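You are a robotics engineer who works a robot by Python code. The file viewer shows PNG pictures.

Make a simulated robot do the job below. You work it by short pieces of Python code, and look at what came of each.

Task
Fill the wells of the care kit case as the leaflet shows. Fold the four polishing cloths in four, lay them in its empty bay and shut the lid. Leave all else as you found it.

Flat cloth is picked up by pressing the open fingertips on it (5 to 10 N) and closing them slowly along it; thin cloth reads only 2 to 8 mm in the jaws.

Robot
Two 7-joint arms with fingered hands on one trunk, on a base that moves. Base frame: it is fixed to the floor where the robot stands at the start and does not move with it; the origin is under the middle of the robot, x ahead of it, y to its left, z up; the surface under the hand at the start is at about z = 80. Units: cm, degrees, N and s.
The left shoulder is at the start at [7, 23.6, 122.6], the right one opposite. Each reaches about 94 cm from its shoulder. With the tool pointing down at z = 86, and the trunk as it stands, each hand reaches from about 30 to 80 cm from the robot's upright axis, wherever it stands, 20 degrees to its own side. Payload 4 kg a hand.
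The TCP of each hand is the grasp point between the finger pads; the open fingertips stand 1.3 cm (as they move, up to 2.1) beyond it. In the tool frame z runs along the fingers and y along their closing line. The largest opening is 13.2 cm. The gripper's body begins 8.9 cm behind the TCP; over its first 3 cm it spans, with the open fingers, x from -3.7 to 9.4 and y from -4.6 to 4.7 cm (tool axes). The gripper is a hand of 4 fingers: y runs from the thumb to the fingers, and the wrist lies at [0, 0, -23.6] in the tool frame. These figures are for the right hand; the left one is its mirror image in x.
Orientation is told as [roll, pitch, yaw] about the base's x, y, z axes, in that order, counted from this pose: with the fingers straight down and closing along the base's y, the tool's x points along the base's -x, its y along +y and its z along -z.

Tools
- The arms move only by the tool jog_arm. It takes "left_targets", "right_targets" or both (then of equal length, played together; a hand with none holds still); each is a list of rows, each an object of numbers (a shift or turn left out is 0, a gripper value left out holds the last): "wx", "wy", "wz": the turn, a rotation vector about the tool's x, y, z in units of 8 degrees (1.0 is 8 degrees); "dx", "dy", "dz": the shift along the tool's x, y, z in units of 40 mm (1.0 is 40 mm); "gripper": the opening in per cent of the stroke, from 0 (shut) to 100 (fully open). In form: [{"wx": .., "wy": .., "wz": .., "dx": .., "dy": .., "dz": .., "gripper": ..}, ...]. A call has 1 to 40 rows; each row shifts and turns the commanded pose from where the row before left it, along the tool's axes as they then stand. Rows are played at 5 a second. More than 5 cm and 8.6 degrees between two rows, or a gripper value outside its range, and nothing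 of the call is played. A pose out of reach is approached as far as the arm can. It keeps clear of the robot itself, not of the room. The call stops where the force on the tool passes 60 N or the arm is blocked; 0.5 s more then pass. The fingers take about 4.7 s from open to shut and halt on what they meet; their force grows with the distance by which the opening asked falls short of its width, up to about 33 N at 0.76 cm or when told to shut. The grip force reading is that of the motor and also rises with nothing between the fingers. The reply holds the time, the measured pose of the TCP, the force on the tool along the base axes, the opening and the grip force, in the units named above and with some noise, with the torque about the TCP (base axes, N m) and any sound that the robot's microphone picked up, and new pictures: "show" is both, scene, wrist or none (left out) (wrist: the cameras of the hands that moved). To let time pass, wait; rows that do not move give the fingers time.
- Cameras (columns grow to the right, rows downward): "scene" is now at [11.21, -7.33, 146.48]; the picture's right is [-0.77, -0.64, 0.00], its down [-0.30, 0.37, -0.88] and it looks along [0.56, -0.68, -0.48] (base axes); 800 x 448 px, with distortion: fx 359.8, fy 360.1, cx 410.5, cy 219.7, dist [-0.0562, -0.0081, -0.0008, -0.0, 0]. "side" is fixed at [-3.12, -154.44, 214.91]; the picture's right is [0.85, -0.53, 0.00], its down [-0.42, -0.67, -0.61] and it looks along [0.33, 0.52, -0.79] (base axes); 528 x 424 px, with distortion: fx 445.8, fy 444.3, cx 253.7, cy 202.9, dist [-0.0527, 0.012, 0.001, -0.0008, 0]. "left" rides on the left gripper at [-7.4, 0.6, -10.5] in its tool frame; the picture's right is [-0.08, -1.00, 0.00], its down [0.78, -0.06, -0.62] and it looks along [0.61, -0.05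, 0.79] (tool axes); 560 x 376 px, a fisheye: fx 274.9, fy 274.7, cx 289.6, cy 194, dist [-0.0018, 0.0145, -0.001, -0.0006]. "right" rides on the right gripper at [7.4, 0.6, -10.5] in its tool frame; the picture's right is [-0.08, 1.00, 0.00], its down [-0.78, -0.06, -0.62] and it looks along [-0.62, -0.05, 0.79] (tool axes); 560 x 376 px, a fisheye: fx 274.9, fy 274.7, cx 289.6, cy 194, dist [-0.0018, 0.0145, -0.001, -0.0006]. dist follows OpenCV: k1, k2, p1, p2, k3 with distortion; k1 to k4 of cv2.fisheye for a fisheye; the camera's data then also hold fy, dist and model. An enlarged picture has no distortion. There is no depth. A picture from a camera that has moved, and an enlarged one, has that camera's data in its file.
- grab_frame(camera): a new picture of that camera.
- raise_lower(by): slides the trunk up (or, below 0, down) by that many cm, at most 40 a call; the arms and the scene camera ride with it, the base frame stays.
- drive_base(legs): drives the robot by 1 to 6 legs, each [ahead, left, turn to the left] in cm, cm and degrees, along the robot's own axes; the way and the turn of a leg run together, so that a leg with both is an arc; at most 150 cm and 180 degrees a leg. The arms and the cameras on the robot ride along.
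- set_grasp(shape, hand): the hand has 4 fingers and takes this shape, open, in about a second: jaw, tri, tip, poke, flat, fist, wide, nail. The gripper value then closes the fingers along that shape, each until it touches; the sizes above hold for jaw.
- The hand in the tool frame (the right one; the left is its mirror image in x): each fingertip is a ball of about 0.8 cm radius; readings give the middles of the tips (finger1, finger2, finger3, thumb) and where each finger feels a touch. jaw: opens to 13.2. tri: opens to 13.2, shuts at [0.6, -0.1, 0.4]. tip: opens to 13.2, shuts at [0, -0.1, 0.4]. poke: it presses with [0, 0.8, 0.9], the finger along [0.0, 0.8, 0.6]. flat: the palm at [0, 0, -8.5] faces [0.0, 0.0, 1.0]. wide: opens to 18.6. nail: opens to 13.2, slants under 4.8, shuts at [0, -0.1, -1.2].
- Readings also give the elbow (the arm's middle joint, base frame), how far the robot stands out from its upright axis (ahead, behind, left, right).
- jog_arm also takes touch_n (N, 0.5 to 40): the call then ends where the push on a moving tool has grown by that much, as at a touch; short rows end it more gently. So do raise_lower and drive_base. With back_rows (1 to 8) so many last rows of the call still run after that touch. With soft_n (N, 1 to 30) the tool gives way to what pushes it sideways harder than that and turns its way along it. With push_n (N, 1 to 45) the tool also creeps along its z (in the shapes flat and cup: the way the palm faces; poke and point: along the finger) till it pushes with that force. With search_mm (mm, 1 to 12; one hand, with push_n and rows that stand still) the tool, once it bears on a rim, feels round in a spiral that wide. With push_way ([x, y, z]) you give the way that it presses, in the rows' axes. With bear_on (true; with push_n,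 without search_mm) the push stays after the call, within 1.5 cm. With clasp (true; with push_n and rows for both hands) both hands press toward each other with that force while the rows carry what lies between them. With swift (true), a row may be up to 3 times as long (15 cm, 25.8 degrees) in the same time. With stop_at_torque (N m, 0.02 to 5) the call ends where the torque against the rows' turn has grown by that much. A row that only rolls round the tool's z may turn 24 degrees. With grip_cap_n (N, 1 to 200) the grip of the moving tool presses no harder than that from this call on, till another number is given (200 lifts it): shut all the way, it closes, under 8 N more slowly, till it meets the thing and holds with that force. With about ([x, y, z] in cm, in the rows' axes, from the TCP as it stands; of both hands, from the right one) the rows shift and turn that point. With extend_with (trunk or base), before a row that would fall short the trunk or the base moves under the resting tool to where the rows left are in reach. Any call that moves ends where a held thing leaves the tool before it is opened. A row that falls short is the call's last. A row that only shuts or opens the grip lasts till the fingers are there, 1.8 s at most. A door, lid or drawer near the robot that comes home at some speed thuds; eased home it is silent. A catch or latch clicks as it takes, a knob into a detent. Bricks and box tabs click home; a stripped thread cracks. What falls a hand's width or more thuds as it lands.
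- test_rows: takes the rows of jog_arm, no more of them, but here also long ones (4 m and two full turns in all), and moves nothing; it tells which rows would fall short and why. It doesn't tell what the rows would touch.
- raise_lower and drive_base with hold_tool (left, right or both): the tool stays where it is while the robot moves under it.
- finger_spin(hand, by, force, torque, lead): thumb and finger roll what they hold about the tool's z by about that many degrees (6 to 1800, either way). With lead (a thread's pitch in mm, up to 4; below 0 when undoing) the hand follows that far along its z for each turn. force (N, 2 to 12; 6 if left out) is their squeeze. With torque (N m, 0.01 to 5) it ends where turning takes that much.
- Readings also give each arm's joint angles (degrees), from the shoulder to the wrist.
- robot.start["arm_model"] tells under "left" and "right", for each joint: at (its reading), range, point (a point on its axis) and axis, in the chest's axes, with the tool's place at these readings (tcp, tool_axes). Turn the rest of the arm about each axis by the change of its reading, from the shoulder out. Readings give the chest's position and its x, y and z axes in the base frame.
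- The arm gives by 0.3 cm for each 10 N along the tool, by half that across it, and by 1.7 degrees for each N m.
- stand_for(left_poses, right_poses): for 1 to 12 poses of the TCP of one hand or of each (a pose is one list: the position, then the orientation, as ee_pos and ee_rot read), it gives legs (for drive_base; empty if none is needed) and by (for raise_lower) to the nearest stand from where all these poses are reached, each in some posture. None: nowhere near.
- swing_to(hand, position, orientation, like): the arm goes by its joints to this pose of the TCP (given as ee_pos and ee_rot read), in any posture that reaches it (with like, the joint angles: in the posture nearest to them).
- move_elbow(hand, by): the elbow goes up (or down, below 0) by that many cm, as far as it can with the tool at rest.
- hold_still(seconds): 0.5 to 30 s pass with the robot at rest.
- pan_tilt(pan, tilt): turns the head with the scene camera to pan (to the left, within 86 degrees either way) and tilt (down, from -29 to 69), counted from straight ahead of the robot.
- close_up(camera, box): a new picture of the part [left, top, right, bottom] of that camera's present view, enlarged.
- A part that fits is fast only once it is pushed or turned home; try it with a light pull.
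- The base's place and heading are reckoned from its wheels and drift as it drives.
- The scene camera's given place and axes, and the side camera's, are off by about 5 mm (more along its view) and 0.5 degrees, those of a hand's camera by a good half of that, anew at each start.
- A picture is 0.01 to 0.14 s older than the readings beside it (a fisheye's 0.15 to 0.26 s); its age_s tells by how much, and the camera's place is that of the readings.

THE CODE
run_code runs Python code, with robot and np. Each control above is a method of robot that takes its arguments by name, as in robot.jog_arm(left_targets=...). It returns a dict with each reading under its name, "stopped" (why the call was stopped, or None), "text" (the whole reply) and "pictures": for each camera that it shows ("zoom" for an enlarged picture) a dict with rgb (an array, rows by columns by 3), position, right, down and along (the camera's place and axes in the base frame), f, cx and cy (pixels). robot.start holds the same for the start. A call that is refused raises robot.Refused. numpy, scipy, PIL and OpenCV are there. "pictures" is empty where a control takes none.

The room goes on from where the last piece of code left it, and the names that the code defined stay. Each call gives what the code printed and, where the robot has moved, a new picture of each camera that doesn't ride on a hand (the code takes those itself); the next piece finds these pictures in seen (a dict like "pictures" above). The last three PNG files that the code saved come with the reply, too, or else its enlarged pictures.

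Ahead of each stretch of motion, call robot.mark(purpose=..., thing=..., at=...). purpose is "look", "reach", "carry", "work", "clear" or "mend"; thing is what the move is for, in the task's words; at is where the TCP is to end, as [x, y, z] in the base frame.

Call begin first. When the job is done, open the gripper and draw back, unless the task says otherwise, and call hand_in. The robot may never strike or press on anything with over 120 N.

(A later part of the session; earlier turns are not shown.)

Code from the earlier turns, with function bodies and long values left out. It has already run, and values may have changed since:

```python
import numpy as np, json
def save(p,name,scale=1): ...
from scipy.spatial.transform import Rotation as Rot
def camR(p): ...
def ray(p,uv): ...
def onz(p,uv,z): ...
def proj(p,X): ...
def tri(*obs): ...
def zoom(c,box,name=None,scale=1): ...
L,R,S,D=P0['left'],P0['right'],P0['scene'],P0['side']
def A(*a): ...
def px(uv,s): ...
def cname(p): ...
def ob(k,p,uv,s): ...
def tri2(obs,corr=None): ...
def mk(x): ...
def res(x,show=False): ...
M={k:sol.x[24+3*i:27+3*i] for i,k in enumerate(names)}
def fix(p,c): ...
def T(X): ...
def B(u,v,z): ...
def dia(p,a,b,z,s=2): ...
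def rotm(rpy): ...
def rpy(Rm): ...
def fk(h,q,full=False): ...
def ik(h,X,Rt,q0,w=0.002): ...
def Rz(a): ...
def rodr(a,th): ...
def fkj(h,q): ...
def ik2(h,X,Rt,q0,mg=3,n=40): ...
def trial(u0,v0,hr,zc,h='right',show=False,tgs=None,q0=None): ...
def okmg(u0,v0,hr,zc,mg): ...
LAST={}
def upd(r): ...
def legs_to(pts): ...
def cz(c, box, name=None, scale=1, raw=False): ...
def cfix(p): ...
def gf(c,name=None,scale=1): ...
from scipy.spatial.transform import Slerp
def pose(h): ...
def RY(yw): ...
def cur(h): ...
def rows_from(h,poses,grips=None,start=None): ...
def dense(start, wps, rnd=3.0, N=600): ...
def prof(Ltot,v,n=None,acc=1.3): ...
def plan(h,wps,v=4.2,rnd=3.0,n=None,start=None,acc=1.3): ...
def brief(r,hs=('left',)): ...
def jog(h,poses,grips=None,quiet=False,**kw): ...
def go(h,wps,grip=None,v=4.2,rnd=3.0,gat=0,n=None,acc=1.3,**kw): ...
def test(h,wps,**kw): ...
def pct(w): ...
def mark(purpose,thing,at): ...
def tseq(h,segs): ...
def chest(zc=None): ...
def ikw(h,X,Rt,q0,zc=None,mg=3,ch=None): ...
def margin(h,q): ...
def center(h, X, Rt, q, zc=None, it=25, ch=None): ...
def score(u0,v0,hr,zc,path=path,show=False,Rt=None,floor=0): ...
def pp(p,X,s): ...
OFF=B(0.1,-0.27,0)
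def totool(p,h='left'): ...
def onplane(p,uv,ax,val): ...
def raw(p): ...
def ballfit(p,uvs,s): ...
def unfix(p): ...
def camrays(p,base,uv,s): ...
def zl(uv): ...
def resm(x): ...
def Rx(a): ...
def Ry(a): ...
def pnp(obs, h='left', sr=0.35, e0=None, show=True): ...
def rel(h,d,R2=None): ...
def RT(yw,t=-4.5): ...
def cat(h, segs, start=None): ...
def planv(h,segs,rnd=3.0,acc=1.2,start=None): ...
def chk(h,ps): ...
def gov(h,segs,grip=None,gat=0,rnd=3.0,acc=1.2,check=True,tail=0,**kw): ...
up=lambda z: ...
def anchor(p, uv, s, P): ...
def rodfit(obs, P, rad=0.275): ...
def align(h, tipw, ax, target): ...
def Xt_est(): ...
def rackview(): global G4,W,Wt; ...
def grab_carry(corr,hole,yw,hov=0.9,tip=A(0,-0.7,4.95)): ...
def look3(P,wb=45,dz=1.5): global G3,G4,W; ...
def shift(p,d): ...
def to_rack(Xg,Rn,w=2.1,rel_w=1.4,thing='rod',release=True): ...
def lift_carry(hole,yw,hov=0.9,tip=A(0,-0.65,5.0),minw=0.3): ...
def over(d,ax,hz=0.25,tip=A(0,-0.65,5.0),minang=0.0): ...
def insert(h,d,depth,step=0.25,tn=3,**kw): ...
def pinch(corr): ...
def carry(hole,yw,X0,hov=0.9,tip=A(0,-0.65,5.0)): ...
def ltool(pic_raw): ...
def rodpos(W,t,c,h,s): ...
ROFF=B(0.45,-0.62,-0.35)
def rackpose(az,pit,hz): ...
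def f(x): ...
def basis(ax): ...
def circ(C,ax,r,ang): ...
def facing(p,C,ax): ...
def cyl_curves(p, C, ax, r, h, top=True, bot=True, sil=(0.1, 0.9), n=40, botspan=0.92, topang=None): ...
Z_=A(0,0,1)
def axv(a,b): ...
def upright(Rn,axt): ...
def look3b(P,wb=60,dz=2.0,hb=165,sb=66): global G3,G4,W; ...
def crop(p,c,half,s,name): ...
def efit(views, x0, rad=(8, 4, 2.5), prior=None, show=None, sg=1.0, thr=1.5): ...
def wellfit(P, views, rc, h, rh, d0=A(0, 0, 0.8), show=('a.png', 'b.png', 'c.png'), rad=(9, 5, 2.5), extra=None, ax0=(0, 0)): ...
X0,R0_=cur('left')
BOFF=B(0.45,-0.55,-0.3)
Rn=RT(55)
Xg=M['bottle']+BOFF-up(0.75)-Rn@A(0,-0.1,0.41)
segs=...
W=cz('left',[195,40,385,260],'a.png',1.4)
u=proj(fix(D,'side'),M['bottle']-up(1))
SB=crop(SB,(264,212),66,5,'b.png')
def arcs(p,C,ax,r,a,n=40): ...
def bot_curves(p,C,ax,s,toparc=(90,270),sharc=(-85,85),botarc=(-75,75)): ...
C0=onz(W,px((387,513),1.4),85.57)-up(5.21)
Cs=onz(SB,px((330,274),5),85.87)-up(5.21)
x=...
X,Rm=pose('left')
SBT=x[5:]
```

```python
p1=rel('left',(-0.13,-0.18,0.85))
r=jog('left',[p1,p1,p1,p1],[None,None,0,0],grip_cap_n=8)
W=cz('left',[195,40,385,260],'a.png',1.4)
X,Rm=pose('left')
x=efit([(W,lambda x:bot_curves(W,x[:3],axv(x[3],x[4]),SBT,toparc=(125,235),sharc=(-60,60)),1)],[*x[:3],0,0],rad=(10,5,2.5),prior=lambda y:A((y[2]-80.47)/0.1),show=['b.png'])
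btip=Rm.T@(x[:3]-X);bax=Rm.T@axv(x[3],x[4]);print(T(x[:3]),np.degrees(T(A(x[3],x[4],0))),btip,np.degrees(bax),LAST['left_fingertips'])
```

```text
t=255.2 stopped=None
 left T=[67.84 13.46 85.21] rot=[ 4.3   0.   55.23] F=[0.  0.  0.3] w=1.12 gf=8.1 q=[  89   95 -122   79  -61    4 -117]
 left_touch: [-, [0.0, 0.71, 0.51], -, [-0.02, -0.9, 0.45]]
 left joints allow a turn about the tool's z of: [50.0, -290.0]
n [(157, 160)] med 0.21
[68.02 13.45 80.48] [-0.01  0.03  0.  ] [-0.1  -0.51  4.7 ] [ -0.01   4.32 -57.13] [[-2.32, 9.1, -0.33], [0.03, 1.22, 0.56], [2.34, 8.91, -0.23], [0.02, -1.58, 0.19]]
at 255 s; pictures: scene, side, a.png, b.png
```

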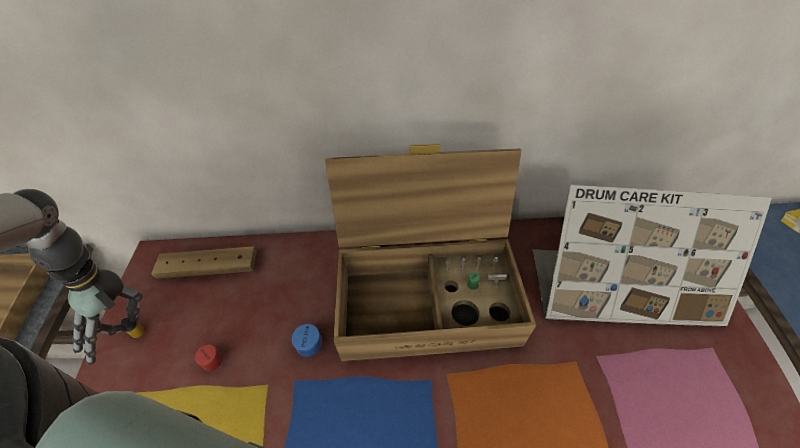

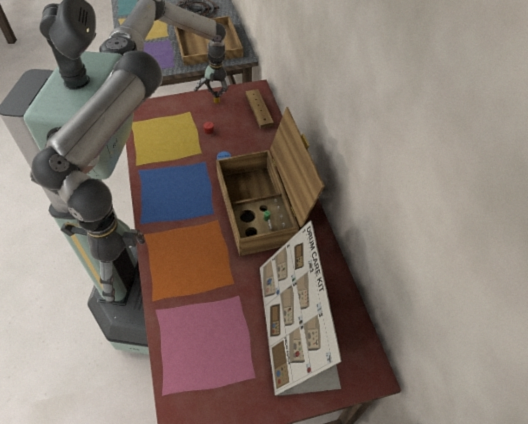

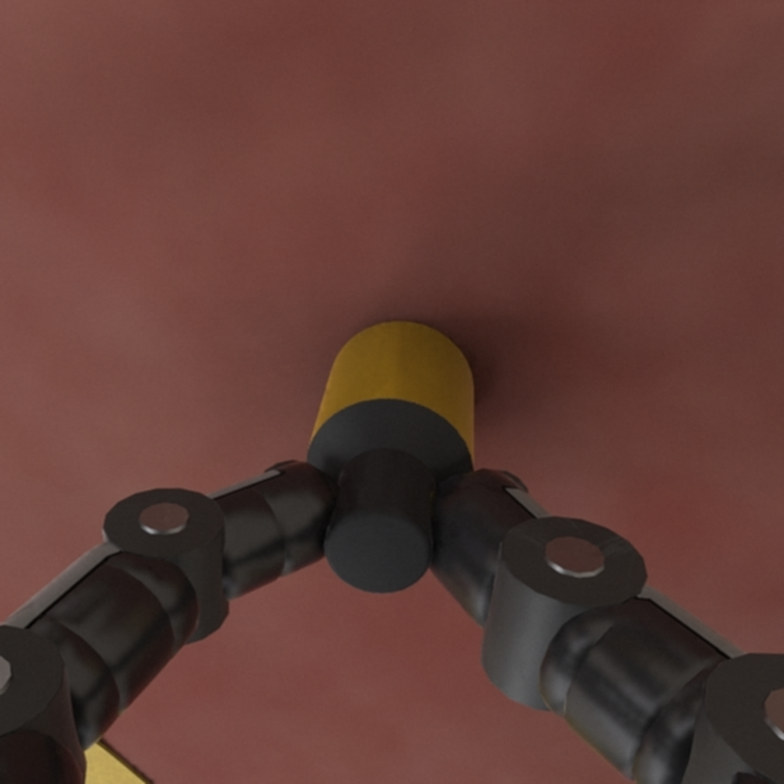

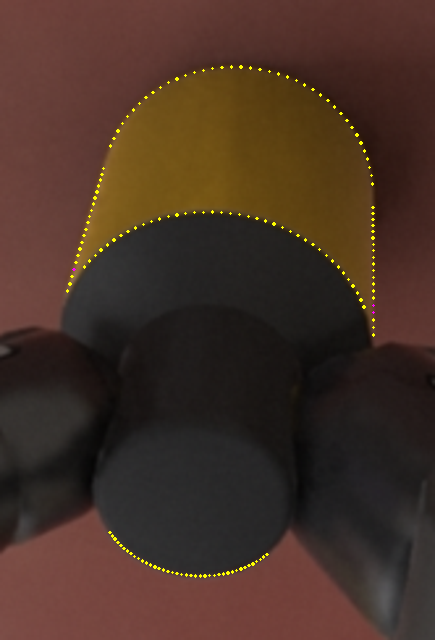

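```python
HOFF2=B(0.37,-0.83,-0.2)
X0,Rc0=cur('left');Rn=RT(35,-4.3);Xh=M['wbottle']+HOFF2+up(0.6)-Rn@btip
mark('carry','bottle',Xh-up(2.3))
segs=[(X0+up(5),Rc0,2.5),(B(69,-12,96.5),RT(48),3.6),(B(70.5,-30,97.3),RT(42),3.6),(B(71.3,-51,97),Rn,3.6),(Xh+up(2.5),Rn,2.5),(Xh,Rn,1.2)]
r=gov('left',segs,rnd=[2,4,4,3,1.5],acc=0.8,tail=2)
look3b(M['wbottle'],wb=65,dz=2.5,sb=75)
```

```text
t=257.3 stopped=stopped in row 9 (left hand): the held thing left the tool; the commanded pose is now the measured one
 left T=[68.51 -3.27 94.29] rot=[ 4.3  -0.1  50.53] F=[-0.51 -0.06  0.6 ] w=0.0 gf=0.0 q=[  92   94 -106  108  -82   -5  -93]
 left joints allow a turn about the tool's z of: [70.0, -260.0]
 stopped in row 9 (left hand): the held thing left the tool; the commanded pose is now the measured one
Traceback (most recent call last):
  File "code130", line 7, in <module>
    look3b(M['wbottle'],wb=65,dz=2.5,sb=75)
    ~~~~~~^^^^^^^^^^^^^^^^^^^^^^^^^^^^^^^^^
  File "code118", line 8, in look3b
    Gl=gf('left');u=proj(Gl,P+HOFF+up(dz));W=cz('left',[u[0]-wb,u[1]-wb,u[0]+wb,u[1]+wb],'a.png',1.2)
                                             ~~^^^^^^^^^^^^^^^^^^^^^^^^^^^^^^^^^^^^^^^^^^^^^^^^^^^^^^
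  File "code15", line 9, in cz
    p=robot.close_up(camera=c,box=[float(b) for b in box])['pictures']['zoom']
      ~~~~~~~~~~~~~~^^^^^^^^^^^^^^^^^^^^^^^^^^^^^^^^^^^^^^
Refused: 416.141004260145 is not a number from 0 to 376
at 257 s; pictures: scene, side
```

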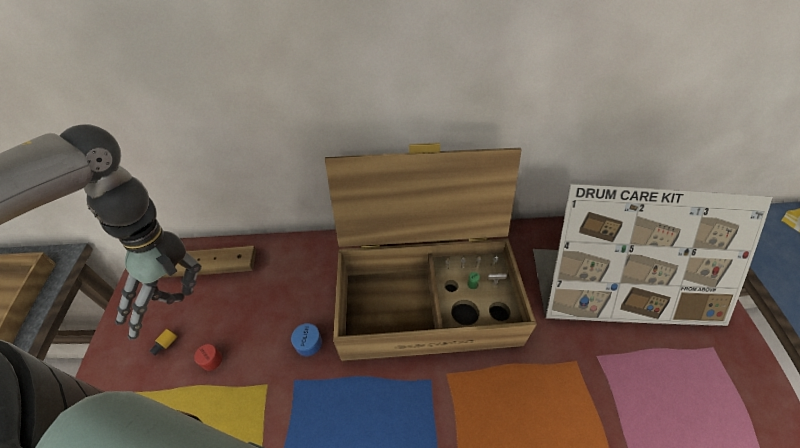

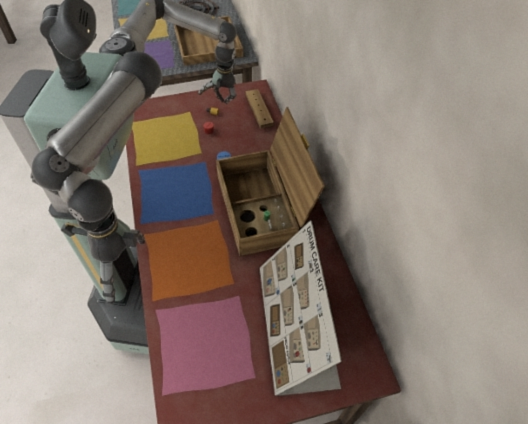

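```python
print(r['text'][-600:])
import time
g0=gf('scene');Pb=onz(g0,A(164,342),82)-OFF;print(T(Pb))
u=proj(gf('scene'),Pb+OFF);GB=cz('scene',[u[0]-45,u[1]-25,u[0]+45,u[1]+25],None);GB=crop(GB,(400,224),165,2,'a.png')
u=proj(fix(D,'side'),Pb);SB=cz('side',[u[0]-40,u[1]-32,u[0]+40,u[1]+32],None);SB=crop(SB,(264,212),66,5,'b.png')
WL=gf('left','c.png',1.6)
```

```text
9, 0.55], [-2.34, 7.38, 0.47], [0.05, -7.48, 0.44]]
right_joint angles: [136.5, -17.6, 79.2, 121.3, 83.8, 50.0, 68.5]
right_elbow: [17.0, -76.5, 158.0]
left joints allow a turn about the tool's z of: [70.0, -260.0]
trunk travel left (down, up): [-80.8, 13.2]
robot x, y, heading: [4.37, -45.39, -39.6]
stands out: [40.0, 29.0, 65.0, 54.0]
chest position: [4.42, -45.1, 132.99]
chest axes: [[0.7674, -0.6412, -0.0015], [0.6412, 0.7674, -0.0002], [0.0013, -0.0008, 1.0]]
head pan, tilt: [17.9, 48.0]
stopped in row 9 (left hand): the held thing left the tool; the commanded pose is now the measured one
[64.24  6.04 82.  ]
at 257 s; pictures: a.png, b.png, c.png
```

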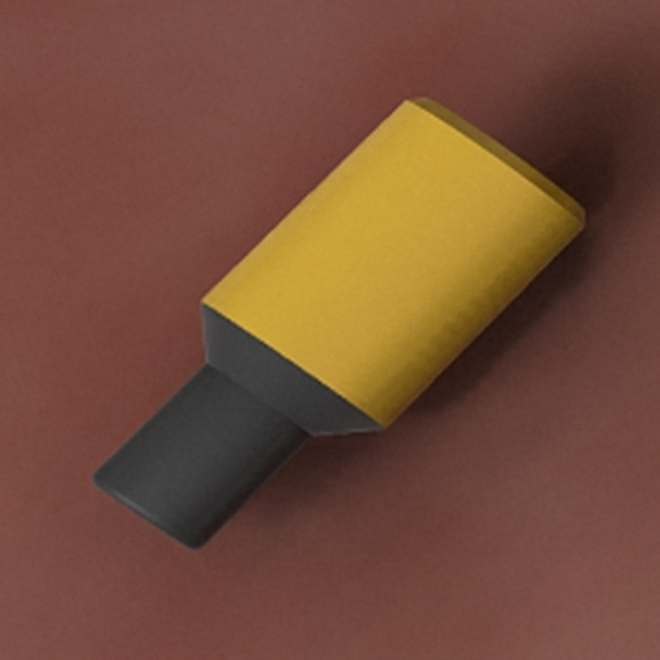

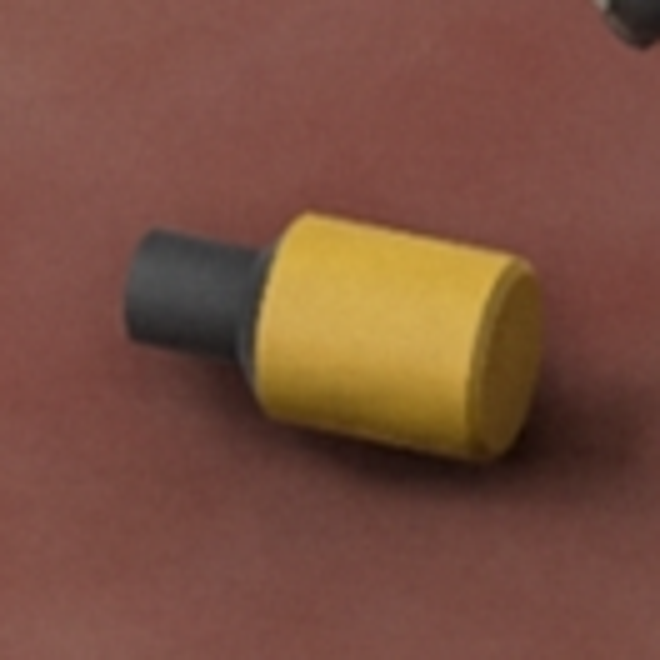

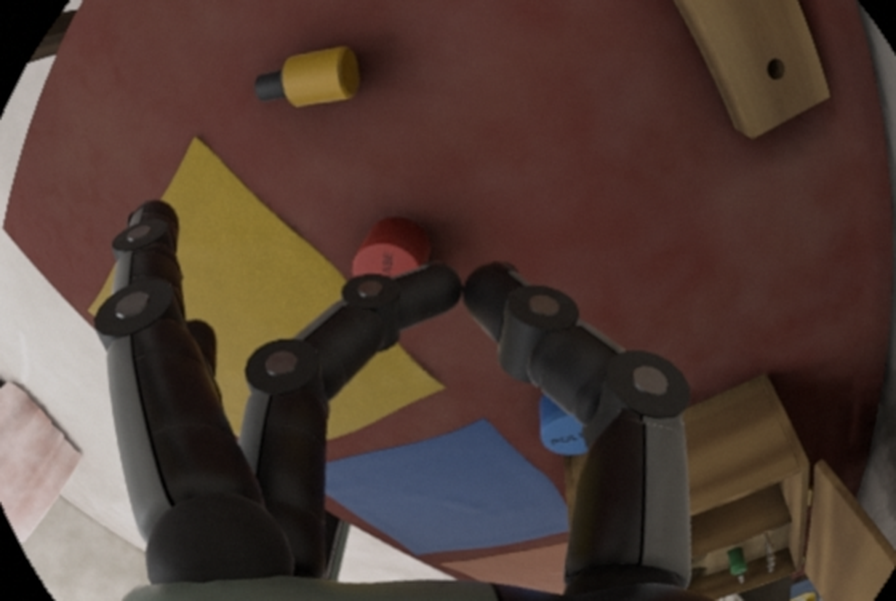

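```python
def lie(x): a=B(np.cos(x[3]),np.sin(x[3]),0);return A(x[0],x[1],x[2]),a
def lcur(p,C,ax,s):
    return cyl_curves(p,C,ax,s[0],s[1],top=False,bot=False,sil=(0.15,0.9))+cyl_curves(p,C+ax*3.7,ax,s[2],1.4,top=False,bot=False)+[arcs(p,C+ax*s[1],ax,s[0],(-60,60))]
b0=onz(GB,px((500,160),2),82.05)-OFF;t0=onz(GB,px((145,515),2),82.05)-OFF;print(T(b0),T(t0),np.linalg.norm(t0-b0))
an=np.arctan2(*T(t0-b0)[[1,0]]);print(np.degrees(an))
for nm,p,of in(('head',GB,OFF),('side',SB,0*OFF)):
    x=efit([(p,lambda x:lcur(p,*lie([x[0],x[1],82.05,x[2]]),SBT),1)],[*(b0+of)[:2],an],rad=(14,8,4,2.5),show=['a.png' if nm=='head' else 'b.png']);print(nm,T(A(x[0],x[1],82.05)-of),np.degrees(x[2]))
    if nm=='head': LB=A(x[0],x[1],82.05)-of;LA=np.degrees(x[2])
u=proj(WL,LB+B(-1.5,1.5,0)+BOFF);W=cz('left',[u[0]-50,max(0,u[1]-45),u[0]+50,max(0,u[1]-45)+100],None)
x=efit([(W,lambda x:lcur(W,*lie([x[0],x[1],81.85,x[2]]),SBT),1)],[*(LB+BOFF)[:2],np.radians(LA)],rad=(14,8,4,2.5),show=['c.png']);print('hand',T(A(x[0],x[1],81.85)),np.degrees(x[2]))
u=proj(gf('scene'),M['grease']+OFF);print(T(onz(gf('scene'),A(205,354),84.06)-OFF))
```

```text
[66.3   4.95 82.05] [61.77  7.67 82.05] 5.281632182856453
148.9552462039253
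n [(120, 120)] med 0.23
head [66.24  5.   82.05] 148.77539572259033
n [(120, 120)] med 0.23
side [66.37  5.02 82.05] 148.4850445538497
numpy/_core/fromnumeric.py:3860: RuntimeWarning: Mean of empty slice.
  return _methods._mean(a, axis=axis, dtype=dtype,
numpy/_core/_methods.py:144: RuntimeWarning: invalid value encountered in scalar divide
  ret = ret.dtype.type(ret / rcount)
n [(0, 120)] med nan
Traceback (most recent call last):
  File "code132", line 11, in <module>
    x=efit([(W,lambda x:lcur(W,*lie([x[0],x[1],81.85,x[2]]),SBT),1)],[*(LB+BOFF)[:2],np.radians(LA)],rad=(14,8,4,2.5),show=['c.png']);print('hand',T(A(x[0],x[1],81.85)),np.degrees(x[2]))
  File "code124", line 27, in efit
    im=Image.fromarray(p['rgb']).crop((*lo,*hi)).resize((int((hi-lo)[0]*k),int((hi-lo)[1]*k)),Image.BICUBIC);dr=ImageDraw.Draw(im)
       ~~~~~~~~~~~~~~~~~~~~~~~~~~~~~~^^^^^^^^^^^
ValueError: Coordinate 'right' is less than 'left'
at 257 s; pictures: a.png, b.png
```

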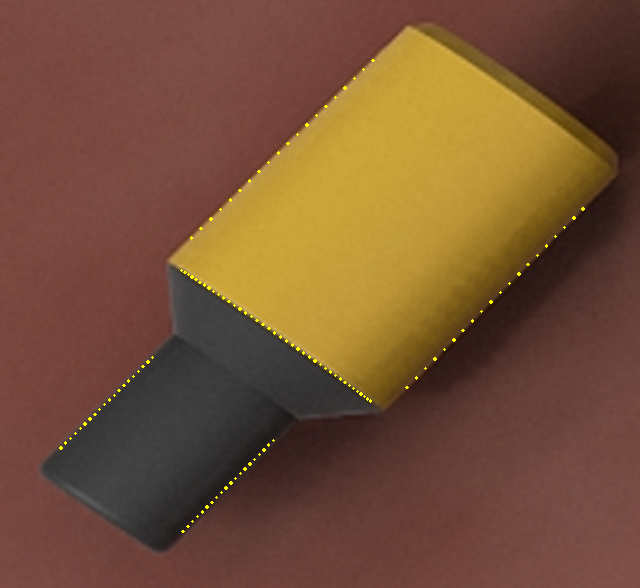

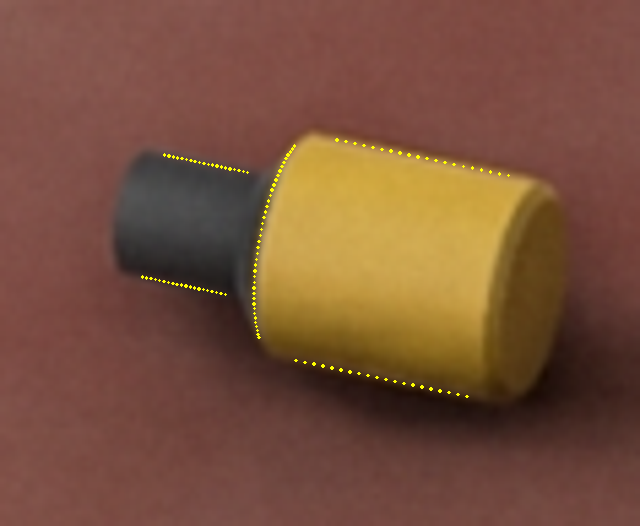

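```python
def handpts(w,grip=False):
    o=[]
    def cyl(c,hl,r,nm):
        for s in(-1,1):
            for a in np.linspace(0,2*np.pi,16,endpoint=False): o.append((A(c[0]+s*hl,c[1]+r*np.cos(a),c[2]+r*np.sin(a)),0.0,nm))
        o.append((A(*c),min(r,hl),nm))
    h=w/2
    o.append((A(0,h+0.7,0.5),0.8,'f2'));o.append((A(0,-h-0.95,0.28),0.91,'th'))
    for s in(-0.5,0.5): o.append((A(s,h+1.0,1.35),0.1,'nail'));o.append((A(s,-h-1.2,1.25),0.1,'tnail'))
    cyl((0,h+2.35,-1.05),1.0,1.0,'fDIP');cyl((0,-h-2.7,-1.3),1.15,1.1,'tDIP');cyl((0,-h-4.5,-4.5),1.3,1.35,'tPIP')
    for s in(-2.3,2.3):
        t=A(s,8.7,0.0) if grip else A(s,10.2,-1.1);o.append((t,0.8,'spare'));o.append((t+A(0,-0.6,-2.2),1.3,'spareDIP'))
    for y in(-1.8,3):
        for z in(-9.4,-13): o.append((A(-9.8,y,z),0.1,'cam'))
    for z in(-12,-18,-24): o.append((A(0,0,z),4.4,'wrist'))
    return o
def dcyl(p,c,r,zt):
    dr=np.hypot(*(p-c)[:2])-r;dz=p[2]-zt
    return max(dr,dz) if min(dr,dz)<0 else np.hypot(dr,dz)
def clear(X,Rm,w,grip,obs,show=4):
    res={}
    for c,r,nm in handpts(w,grip):
        p=X+Rm@c
        for on,f in obs.items(): res[(nm,on)]=min(res.get((nm,on),99),f(p)-r)
    s=sorted(res.items(),key=lambda t:t[1])[:show];return [(k,round(float(v),2)) for k,v in s]
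obs={'table':lambda p:p[2]-80.66,'grease':lambda p:dcyl(p,M['grease'],2.08,84.06)}
c=B(np.cos(np.radians(LA)),np.sin(np.radians(LA)),0);LB=B(66.28,5.0,82.05);Pp=LB+c*2.05
PC=A(0,-0.15,0.39)
def rotv(a,deg): return Rot.from_rotvec(a/np.linalg.norm(a)*np.radians(deg)).as_matrix()
kx=np.cross(Z_,c)  # turning about kx by + leans the hand's back toward the cap
for th,ro in((35,4),(38,5),(42,5),(38,8)):
    Rg=rotv(kx,th)@RT(LA,-3.5)
    Rg2=rotv(c,ro)@Rg
    if (Rg2@A(0,1,0))[2]<(Rg@A(0,1,0))[2]: Rg2=rotv(c,-ro)@Rg
    X=Pp-Rg2@PC;print(th,ro,T(-Rg2[:,2]),clear(X,Rg2,5,False,obs),'\n   ',clear(X,Rg2,2.5,True,obs))
```

```text
35 4 [-0.43  0.4   0.81] [(('tnail', 'table'), -0.12), (('th', 'table'), 0.17), (('tDIP', 'table'), 0.61), (('nail', 'table'), 0.66)] 
    [(('tnail', 'table'), 0.03), (('spare', 'grease'), 0.24), (('th', 'table'), 0.32), (('nail', 'table'), 0.51)]
38 5 [-0.46  0.43  0.78] [(('tnail', 'table'), -0.16), (('th', 'table'), 0.12), (('tDIP', 'table'), 0.46), (('nail', 'table'), 0.73)] 
    [(('tnail', 'table'), 0.0), (('th', 'table'), 0.29), (('spare', 'grease'), 0.45), (('nail', 'table'), 0.56)]
42 5 [-0.51  0.45  0.73] [(('tnail', 'table'), -0.14), (('th', 'table'), 0.12), (('tDIP', 'table'), 0.39), (('nail', 'table'), 0.73)] 
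    [(('tnail', 'table'), 0.02), (('th', 'table'), 0.29), (('spare', 'table'), 0.51), (('spare', 'grease'), 0.55)]
38 8 [-0.44  0.46  0.77] [(('tnail', 'table'), -0.34), (('th', 'table'), -0.05), (('tDIP', 'table'), 0.19), (('nail', 'table'), 0.93)] 
    [(('tnail', 'table'), -0.11), (('th', 'table'), 0.18), (('tDIP', 'table'), 0.42), (('nail', 'table'), 0.69)]
at 257 s; pictures: none, as the robot has not moved
```

```python
Pp=LB+c*2.2
Rg=rotv(kx,42)@RT(LA,-3.5);ro=2.5
Rg2=rotv(c,ro)@Rg
if (Rg2@A(0,1,0))[2]<(Rg@A(0,1,0))[2]: Rg2=rotv(c,-ro)@Rg
Rg=Rg2;X=Pp-Rg@PC;print(clear(X,Rg,4.6,False,obs),'\n   ',clear(X,Rg,2.5,True,obs))
LOFF=B(0.43,-0.6,-0.2);Xg=X+LOFF
X0,R0_=cur('left')
segs=[(Xg+up(6.5)+c*1.5,rotv(kx,25)@RT(135),4.4),(Xg+up(3.5),Rg,3),(Xg+up(1.5),Rg,1.5)]
ps=planv('left',segs,[2,1],1.2);print(len(ps),chk('left',ps))
for dy in(0,-25,-50):
    ps2=list(ps)+[(Xg,Rg),(Xg+up(1.3),Rg)]
    for k in range(1,14):
        f=k/13;Rk=Rz(dy*f)@rotv(kx,-90*f)@Rg;ps2.append((Pp+LOFF+up(1.3)-Rk@PC,Rk))
    Re=ps2[-1][1];Rn=RT(LA+dy);sl=Slerp([0,1],Rot.from_matrix([Re,Rn]))
    ps3=[(ps2[-1][0],sl(k/7).as_matrix()) for k in range(1,8)]
    q=A(*LAST['left_joint angles']);qs=[]
    for p in ps2+ps3: q,e=ikw('left',p[0],p[1],q);qs.append((q.round(),round(e,2)))
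    print(dy,qs[len(ps)],qs[len(ps2)-1],qs[-1],max(e for q,e in qs));print(chk('left',ps2[len(ps)-1:]+ps3))
```

```text
[(('tnail', 'table'), 0.02), (('th', 'table'), 0.29), (('nail', 'table'), 0.55), (('tDIP', 'table'), 0.63)] 
    [(('tnail', 'table'), 0.12), (('spare', 'table'), 0.13), (('spare', 'grease'), 0.26), (('th', 'table'), 0.38)]
20 True
0 (array([ 116.,  133., -139.,   88.,  -38.,   20.,  -50.]), np.float64(0.0)) (array([  76.,   48., -144.,   50.,  -81.,   32.,  -10.]), np.float64(1.26)) (array([ 100.,  100., -133.,   93.,  -59.,    1.,  -17.]), np.float64(0.0)) 1.26
True
-25 (array([ 116.,  133., -139.,   88.,  -38.,   20.,  -50.]), np.float64(0.0)) (array([  82.,   51., -144.,   70.,  -80.,   10.,  -11.]), np.float64(0.0)) (array([ 107.,  100., -138.,   93.,  -62.,   -1.,  -41.]), np.float64(0.0)) 0.03
True
-50 (array([ 116.,  133., -139.,   88.,  -38.,   20.,  -50.]), np.float64(0.0)) (array([  85.,   55., -144.,   89.,  -79.,  -14.,  -13.]), np.float64(0.01)) (array([ 108.,   99., -139.,   93.,  -63.,   -3.,  -65.]), np.float64(0.01)) 0.03
True
at 257 s; pictures: scene, side
```

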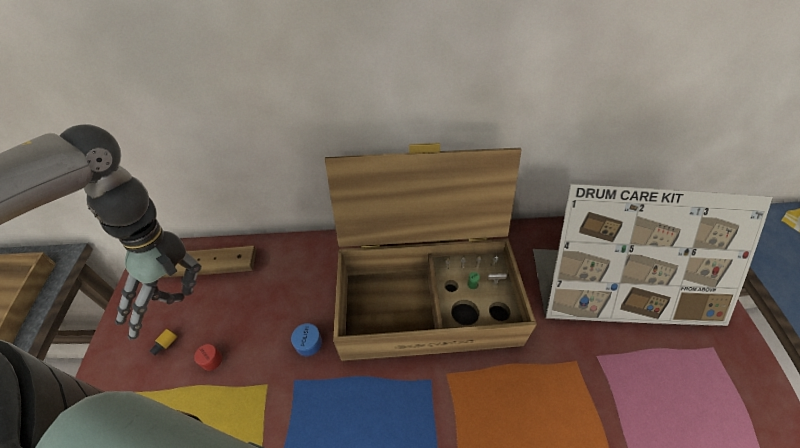

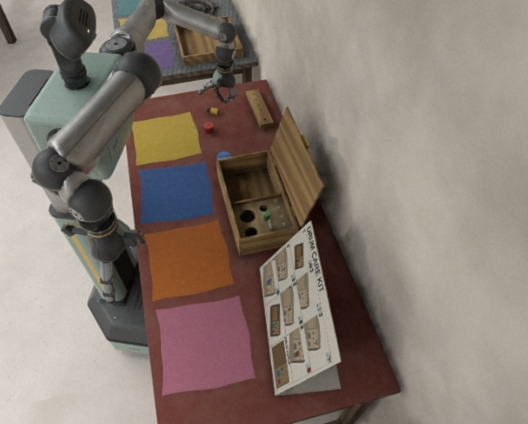

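```python
Rg=rotv(kx,40.5)@RT(LA,-3.5);Rg2=rotv(c,ro)@Rg
if (Rg2@A(0,1,0))[2]<(Rg@A(0,1,0))[2]: Rg2=rotv(c,-ro)@Rg
Rg=Rg2;Xg=Pp+LOFF-Rg@PC
segs=[(Xg+up(6.5)+c*1.5,rotv(kx,25)@RT(135),4.4),(Xg+up(3.5),Rg,3),(Xg+up(1.5),Rg,1.5)]
ps=planv('left',segs,[2,1],1.2);print(min(clear(p[0]-LOFF,p[1],4.6,False,obs,1)[0][1] for p in ps))
mark('mend','bottle',Xg)
r=gov('left',segs,rnd=[2,1],grip=pct(4.6),gat=0,tail=2)
W=cz('left',[195,80,385,290],'a.png',1.4)
u=proj(gf('scene'),Pp+OFF);GB=cz('scene',[u[0]-45,u[1]-25,u[0]+45,u[1]+25],None);GB=crop(GB,(400,224),200,2,'b.png')
u=proj(fix(D,'side'),Pp+up(1));SB=cz('side',[u[0]-40,u[1]-32,u[0]+40,u[1]+32],None);SB=crop(SB,(264,212),170,2,'c.png')
```

```text
1.51
t=261.8 stopped=None
 left T=[64.43  5.61 83.7 ] rot=[  6.7   40.5  150.53] F=[-0.16  0.16  0.3 ] w=4.48 gf=0.1 q=[ 115  134 -135   91  -42   18  -50]
 left joints allow a turn about the tool's z of: [160.0, -230.0]
at 262 s; pictures: scene, side, a.png, b.png, c.png
```

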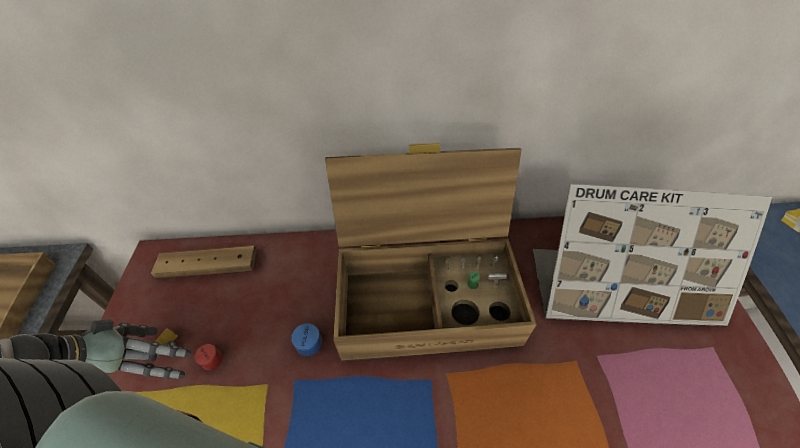

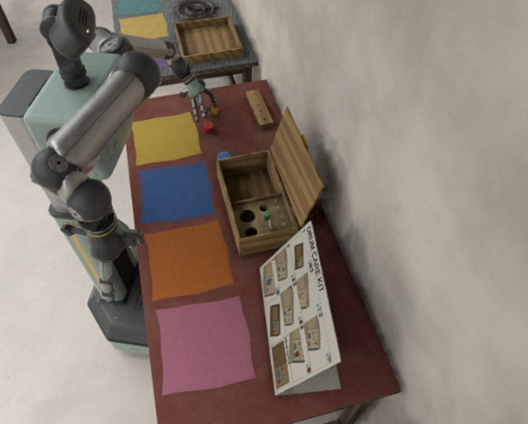

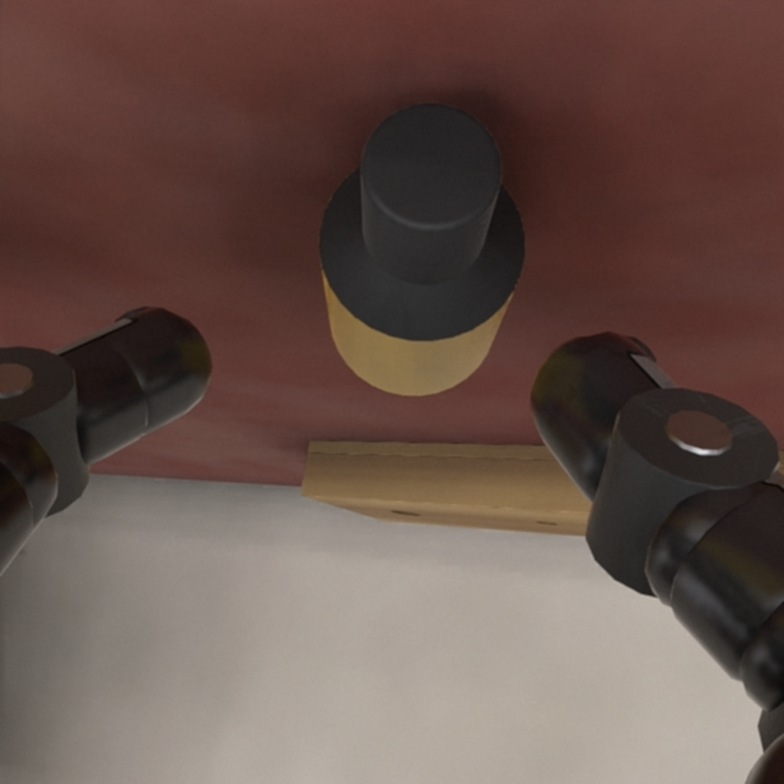

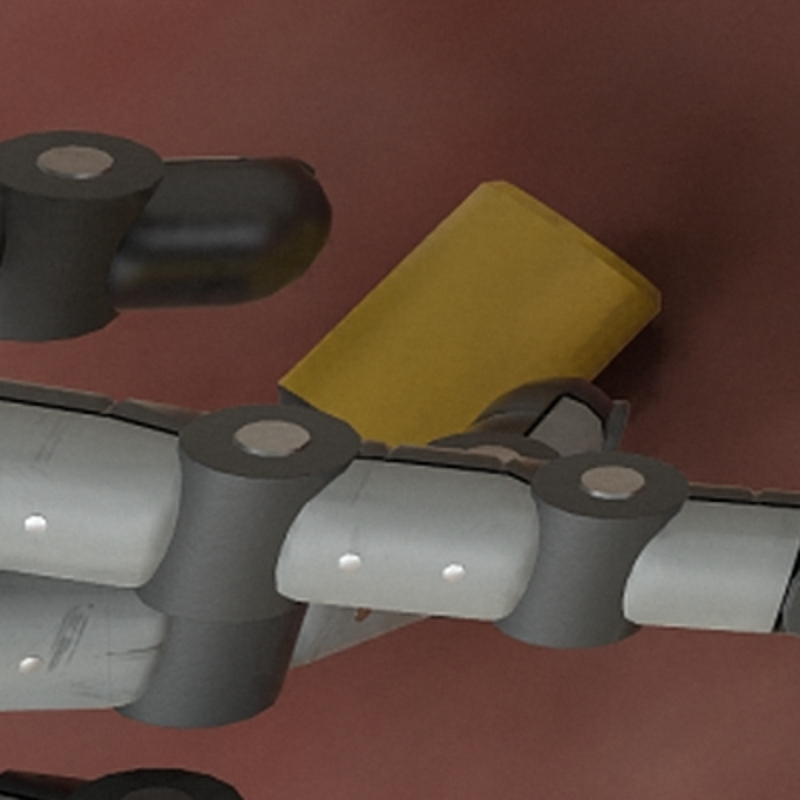

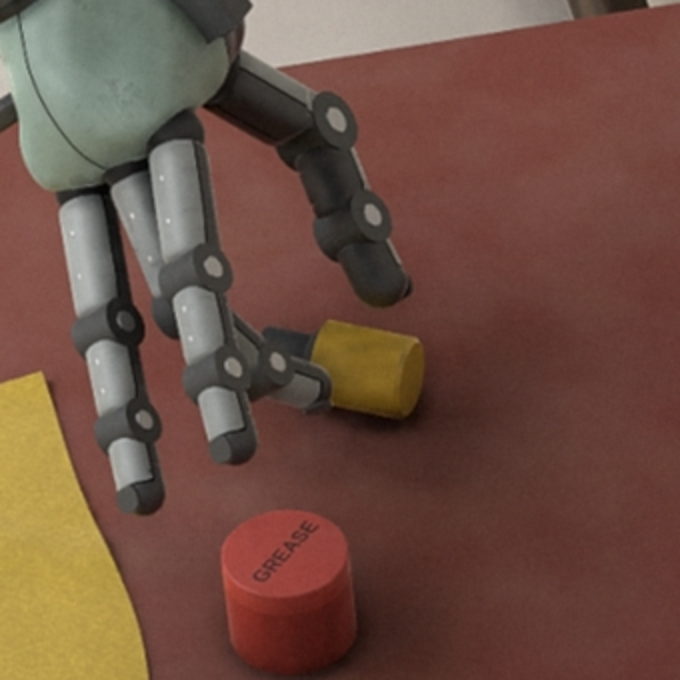

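```python
X,Rm=pose('left');Wt=totool(W)
def lcur2(p,C,ax,s): return [arcs(p,C+ax*0.1,ax,s[0],(-65,65)),arcs(p,C+ax*s[1],ax,s[0],(-130,130),60),arcs(p,C+ax*5.12,ax,s[2],(130,230))]
b0=LB+LOFF;u0=onplane(W,px((432,165),1.4),2,0) if False else None
d0=ray(W,px((432,165),1.4))[0];t0=W['position']+d0*np.linalg.norm(b0+c*5.17-W['position']);b0=t0-c*5.17
x=efit([(W,lambda x:lcur2(W,*lie(x),SBT),1)],[*b0,np.radians(LA)],rad=(14,8,4,2.5),prior=lambda x:A((x[3]-np.radians(LA))/0.02),show=['a.png'])
Cb,cb=lie(x);print(T(Cb),T(Cb-LB),np.degrees(x[3]))
def ballc(p,C,r,a,n=40):
    w=C-p['position'];dd=np.linalg.norm(w);w/=dd;e1=p['right']-w*(p['right']@w);e1/=np.linalg.norm(e1);e2=np.cross(w,e1);an=np.radians(np.linspace(*a,n))
    return C-w*r*r/dd+r*np.sqrt(1-(r/dd)**2)*(np.cos(an)[:,None]*e1+np.sin(an)[:,None]*e2)
ft=np.array(LAST['left_fingertips']);print(ft)
y=efit([(Wt,lambda y:[ballc(Wt,A(y[0],y[1],ft[1,2]),y[2],(-70,70)),ballc(Wt,A(y[3],y[4],ft[3,2]),y[5],(140,270))],1)],[0,ft[1,1],0.78,0,ft[3,1],0.91],rad=(12,6,3),show=['b.png']);print(y)
```

```text
n [(124, 140)] med 0.44
[66.34  4.99 81.67] [ 0.06 -0.01 -0.38] 148.78181090226965
[[-2.33 10.21 -1.16]
 [ 0.02  3.13  0.65]
 [ 2.3  10.28 -1.26]
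 [ 0.04 -3.2   0.41]]
n [(78, 80)] med 0.25
[ 0.04  3.03  0.76 -0.05 -3.3   0.89]
at 262 s; pictures: a.png, b.png
```

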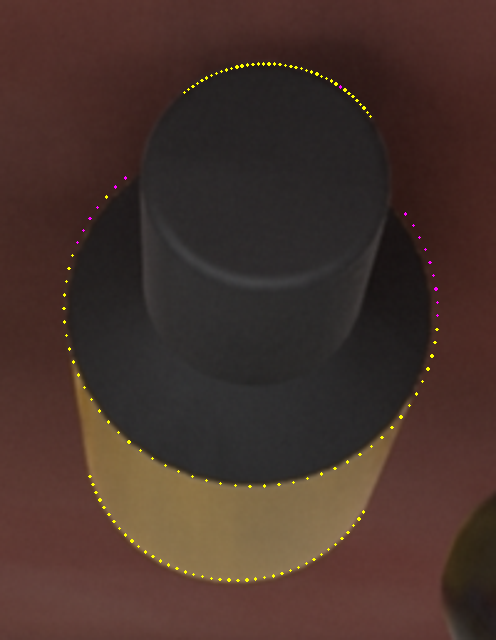

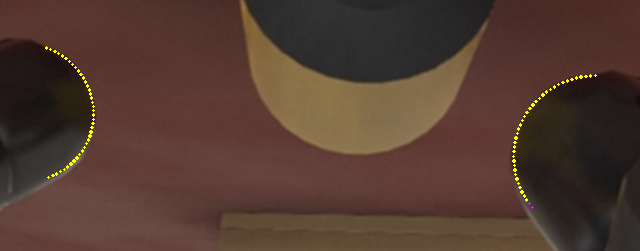

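```python
PC=A(0,-0.22,0.42);X,Rm=pose('left');Xc,Rc=cur('left')
Xt=Cb+cb*2.2-Rm@PC;dl=Xt-X;print(T(dl))
ps=planv('left',[(Xc+A(dl[0],dl[1],dl[2]*0.4),Rc,0.8),(Xc+dl,Rc,0.5)],0.3,0.4);ps+=[ps[-1]]
r=jog('left',ps,touch_n=3)
W=cz('left',[195,80,385,290],'a.png',1.4);Wt=totool(W);X,Rm=pose('left')
x=efit([(W,lambda x:lcur2(W,*lie(x),SBT),1)],x,rad=(14,8,4,2.5),prior=lambda y:A((y[3]-np.radians(LA))/0.02),show=['b.png'])
Cb,cb=lie(x);w_=Cb-(X+Rm@PC);print('along',-w_@cb,'side',w_@np.cross(Z_,cb),'up',w_[2])
```

```text
[-0.3   0.52 -1.69]
t=263.5 stopped=None
 left T=[64.15  6.17 81.99] rot=[  6.8   40.4  151.03] F=[0.16 0.16 0.2 ] w=4.48 gf=0.1 q=[ 117  134 -138   88  -40   19  -51]
 left joints allow a turn about the tool's z of: [140.0, -240.0]
n [(125, 140)] med 0.54
along 2.137839910879296 side -0.03222311600991252 up -0.10918685208598333
at 264 s; pictures: scene, side, a.png, b.png
```

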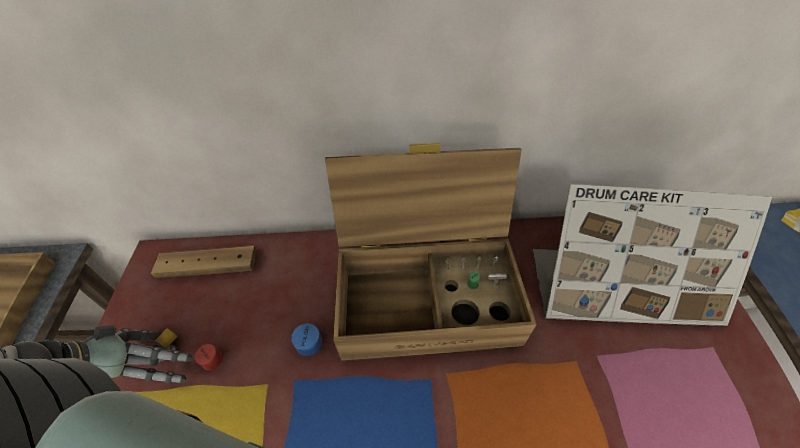

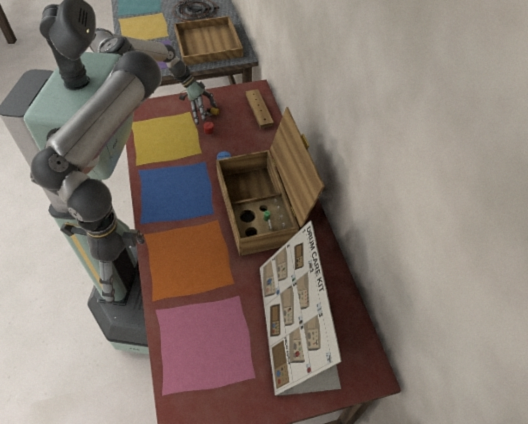

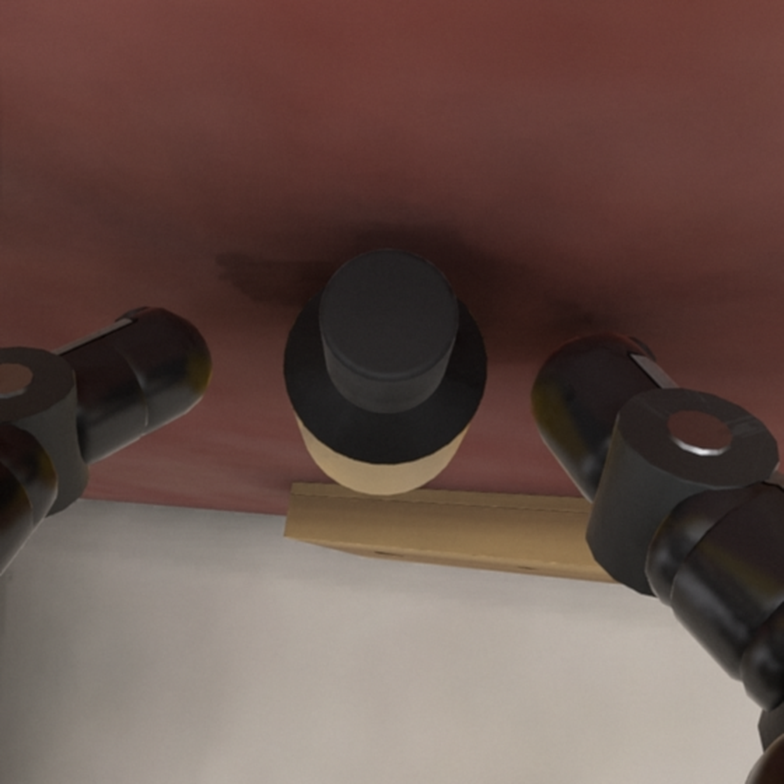

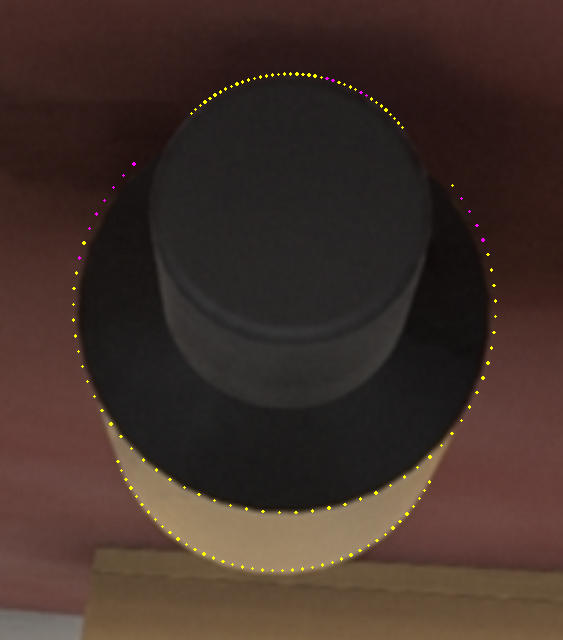

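```python
Xc,Rc=cur('left');p1=(Xc-up(0.1),Rc)
r=jog('left',[p1,p1,p1,p1],[None,0,0,0],grip_cap_n=6)
W=cz('left',[195,80,385,290],'a.png',1.4);Wt=totool(W);X,Rm=pose('left')
x=efit([(W,lambda x:lcur2(W,*lie(x),SBT),1)],x,rad=(14,8,4,2.5),prior=lambda y:A((y[3]-np.radians(LA))/0.02),show=['b.png'])
Cb,cb=lie(x);w_=Cb-(X+Rm@PC);print('along',-w_@cb,'side',w_@np.cross(Z_,cb),'up',w_[2],LAST['left_fingertips'])
u=proj(fix(D,'side'),Pp+up(1));SB=cz('side',[u[0]-40,u[1]-32,u[0]+40,u[1]+32],None);SB=crop(SB,(264,212),170,2,'c.png')
```

```text
t=265.4 stopped=None
 left T=[64.15  6.16 81.91] rot=[  6.8   40.4  151.03] F=[-0.12  0.38  0.4 ] w=2.3 gf=6.0 q=[ 117  134 -138   88  -40   19  -52]
 left_touch: [-, [0.04, 1.25, 0.46], -, [0.02, -1.61, 0.38]]
 left joints allow a turn about the tool's z of: [140.0, -240.0]
n [(126, 140)] med 0.44
along 2.1658237384306815 side -0.04410300886931459 up 0.03520970526037104 [[-2.36, 8.64, -0.05], [-0.05, 1.79, 0.5], [2.36, 9.22, -0.4], [-0.02, -2.31, 0.45]]
at 265 s; pictures: scene, side, a.png, b.png, c.png
```

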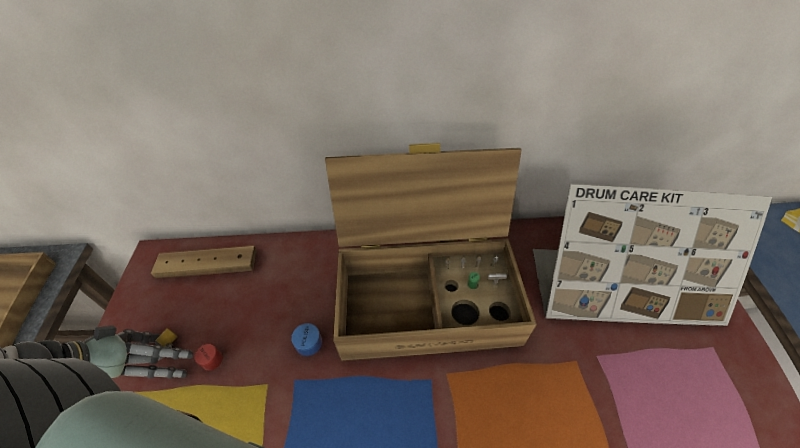

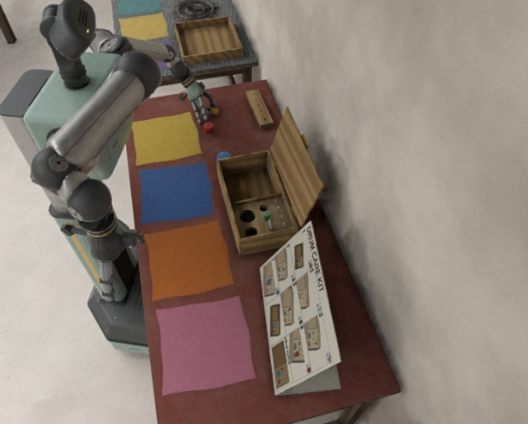

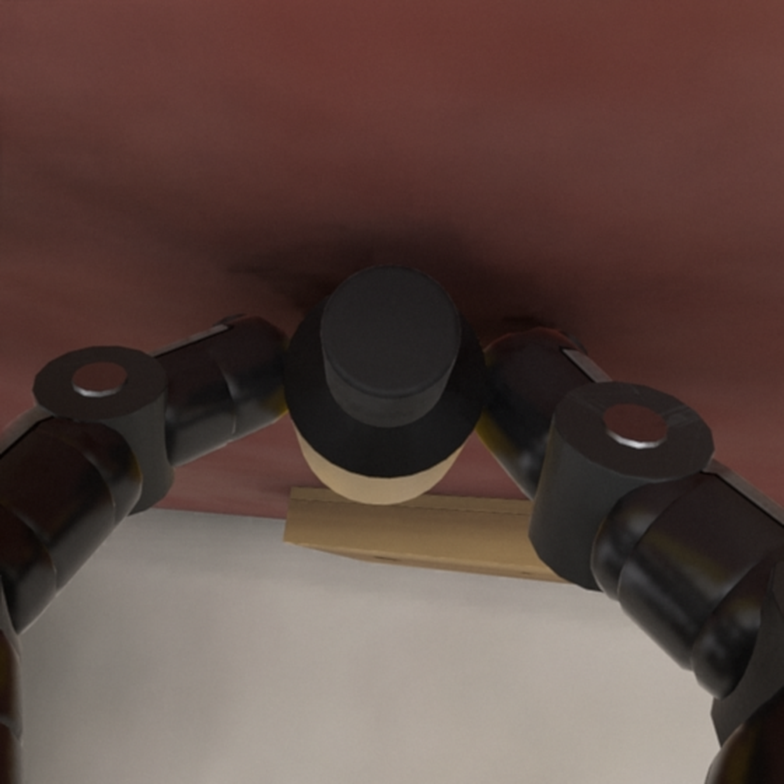

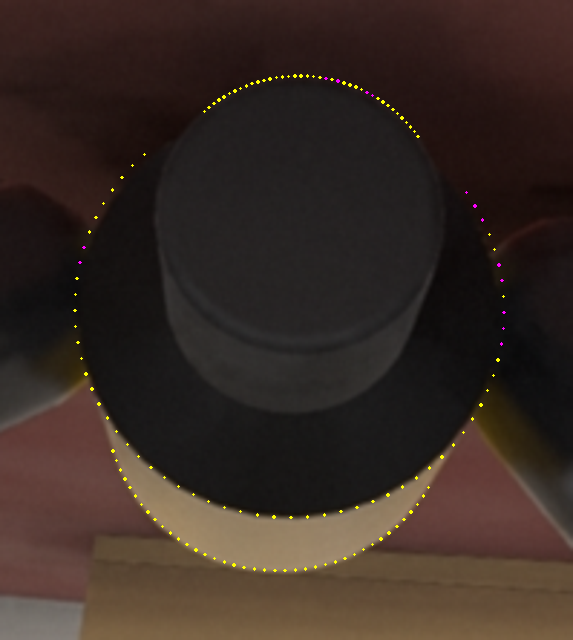

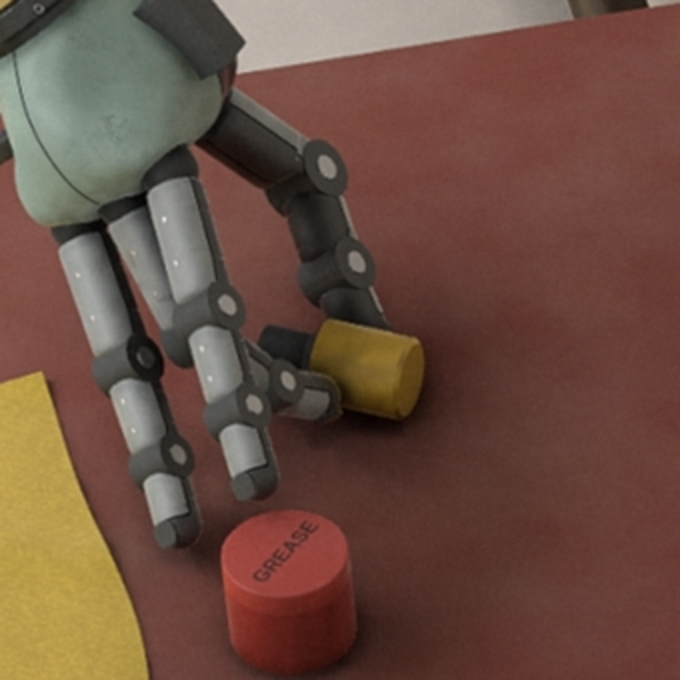

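```python
Xc,Rc=cur('left');P0=Xc+Rc@PC;kx2=np.cross(Z_,cb);Xm,Rm=pose('left')
btip=Rm.T@(Cb-Xm);bax=Rm.T@cb
ps=[(Xc+up(0.3),Rc),(Xc+up(0.8),Rc)];n=19
for k in range(1,n+1):
    f=k/n;f=f-np.sin(2*np.pi*f)/(2*np.pi)*0.55;Rk=Rz(-35*f)@rotv(kx2,-90*f)@Rc;hz=0.8+0.75*min(1,k/3)
    ps.append((P0+up(hz)-Rk@PC,Rk))
ps[-1]=(ps[-1][0]-up(0.1),ps[-1][1]);ps+=[ps[-1]]*2
rw=rows_from('left',ps);print(max(np.linalg.norm([a['wx'],a['wy'],a['wz']]) for a in rw)*8)
off=Cb-LB
print(min((clear(p[0]-off,p[1],2.3,True,obs,1)[0][::-1],i) for i,p in enumerate(ps[2:])),chk('left',ps))
```

```text
7.864331140346936
((0.37, ('spareDIP', 'grease')), 14) True
at 265 s; pictures: scene, side
```

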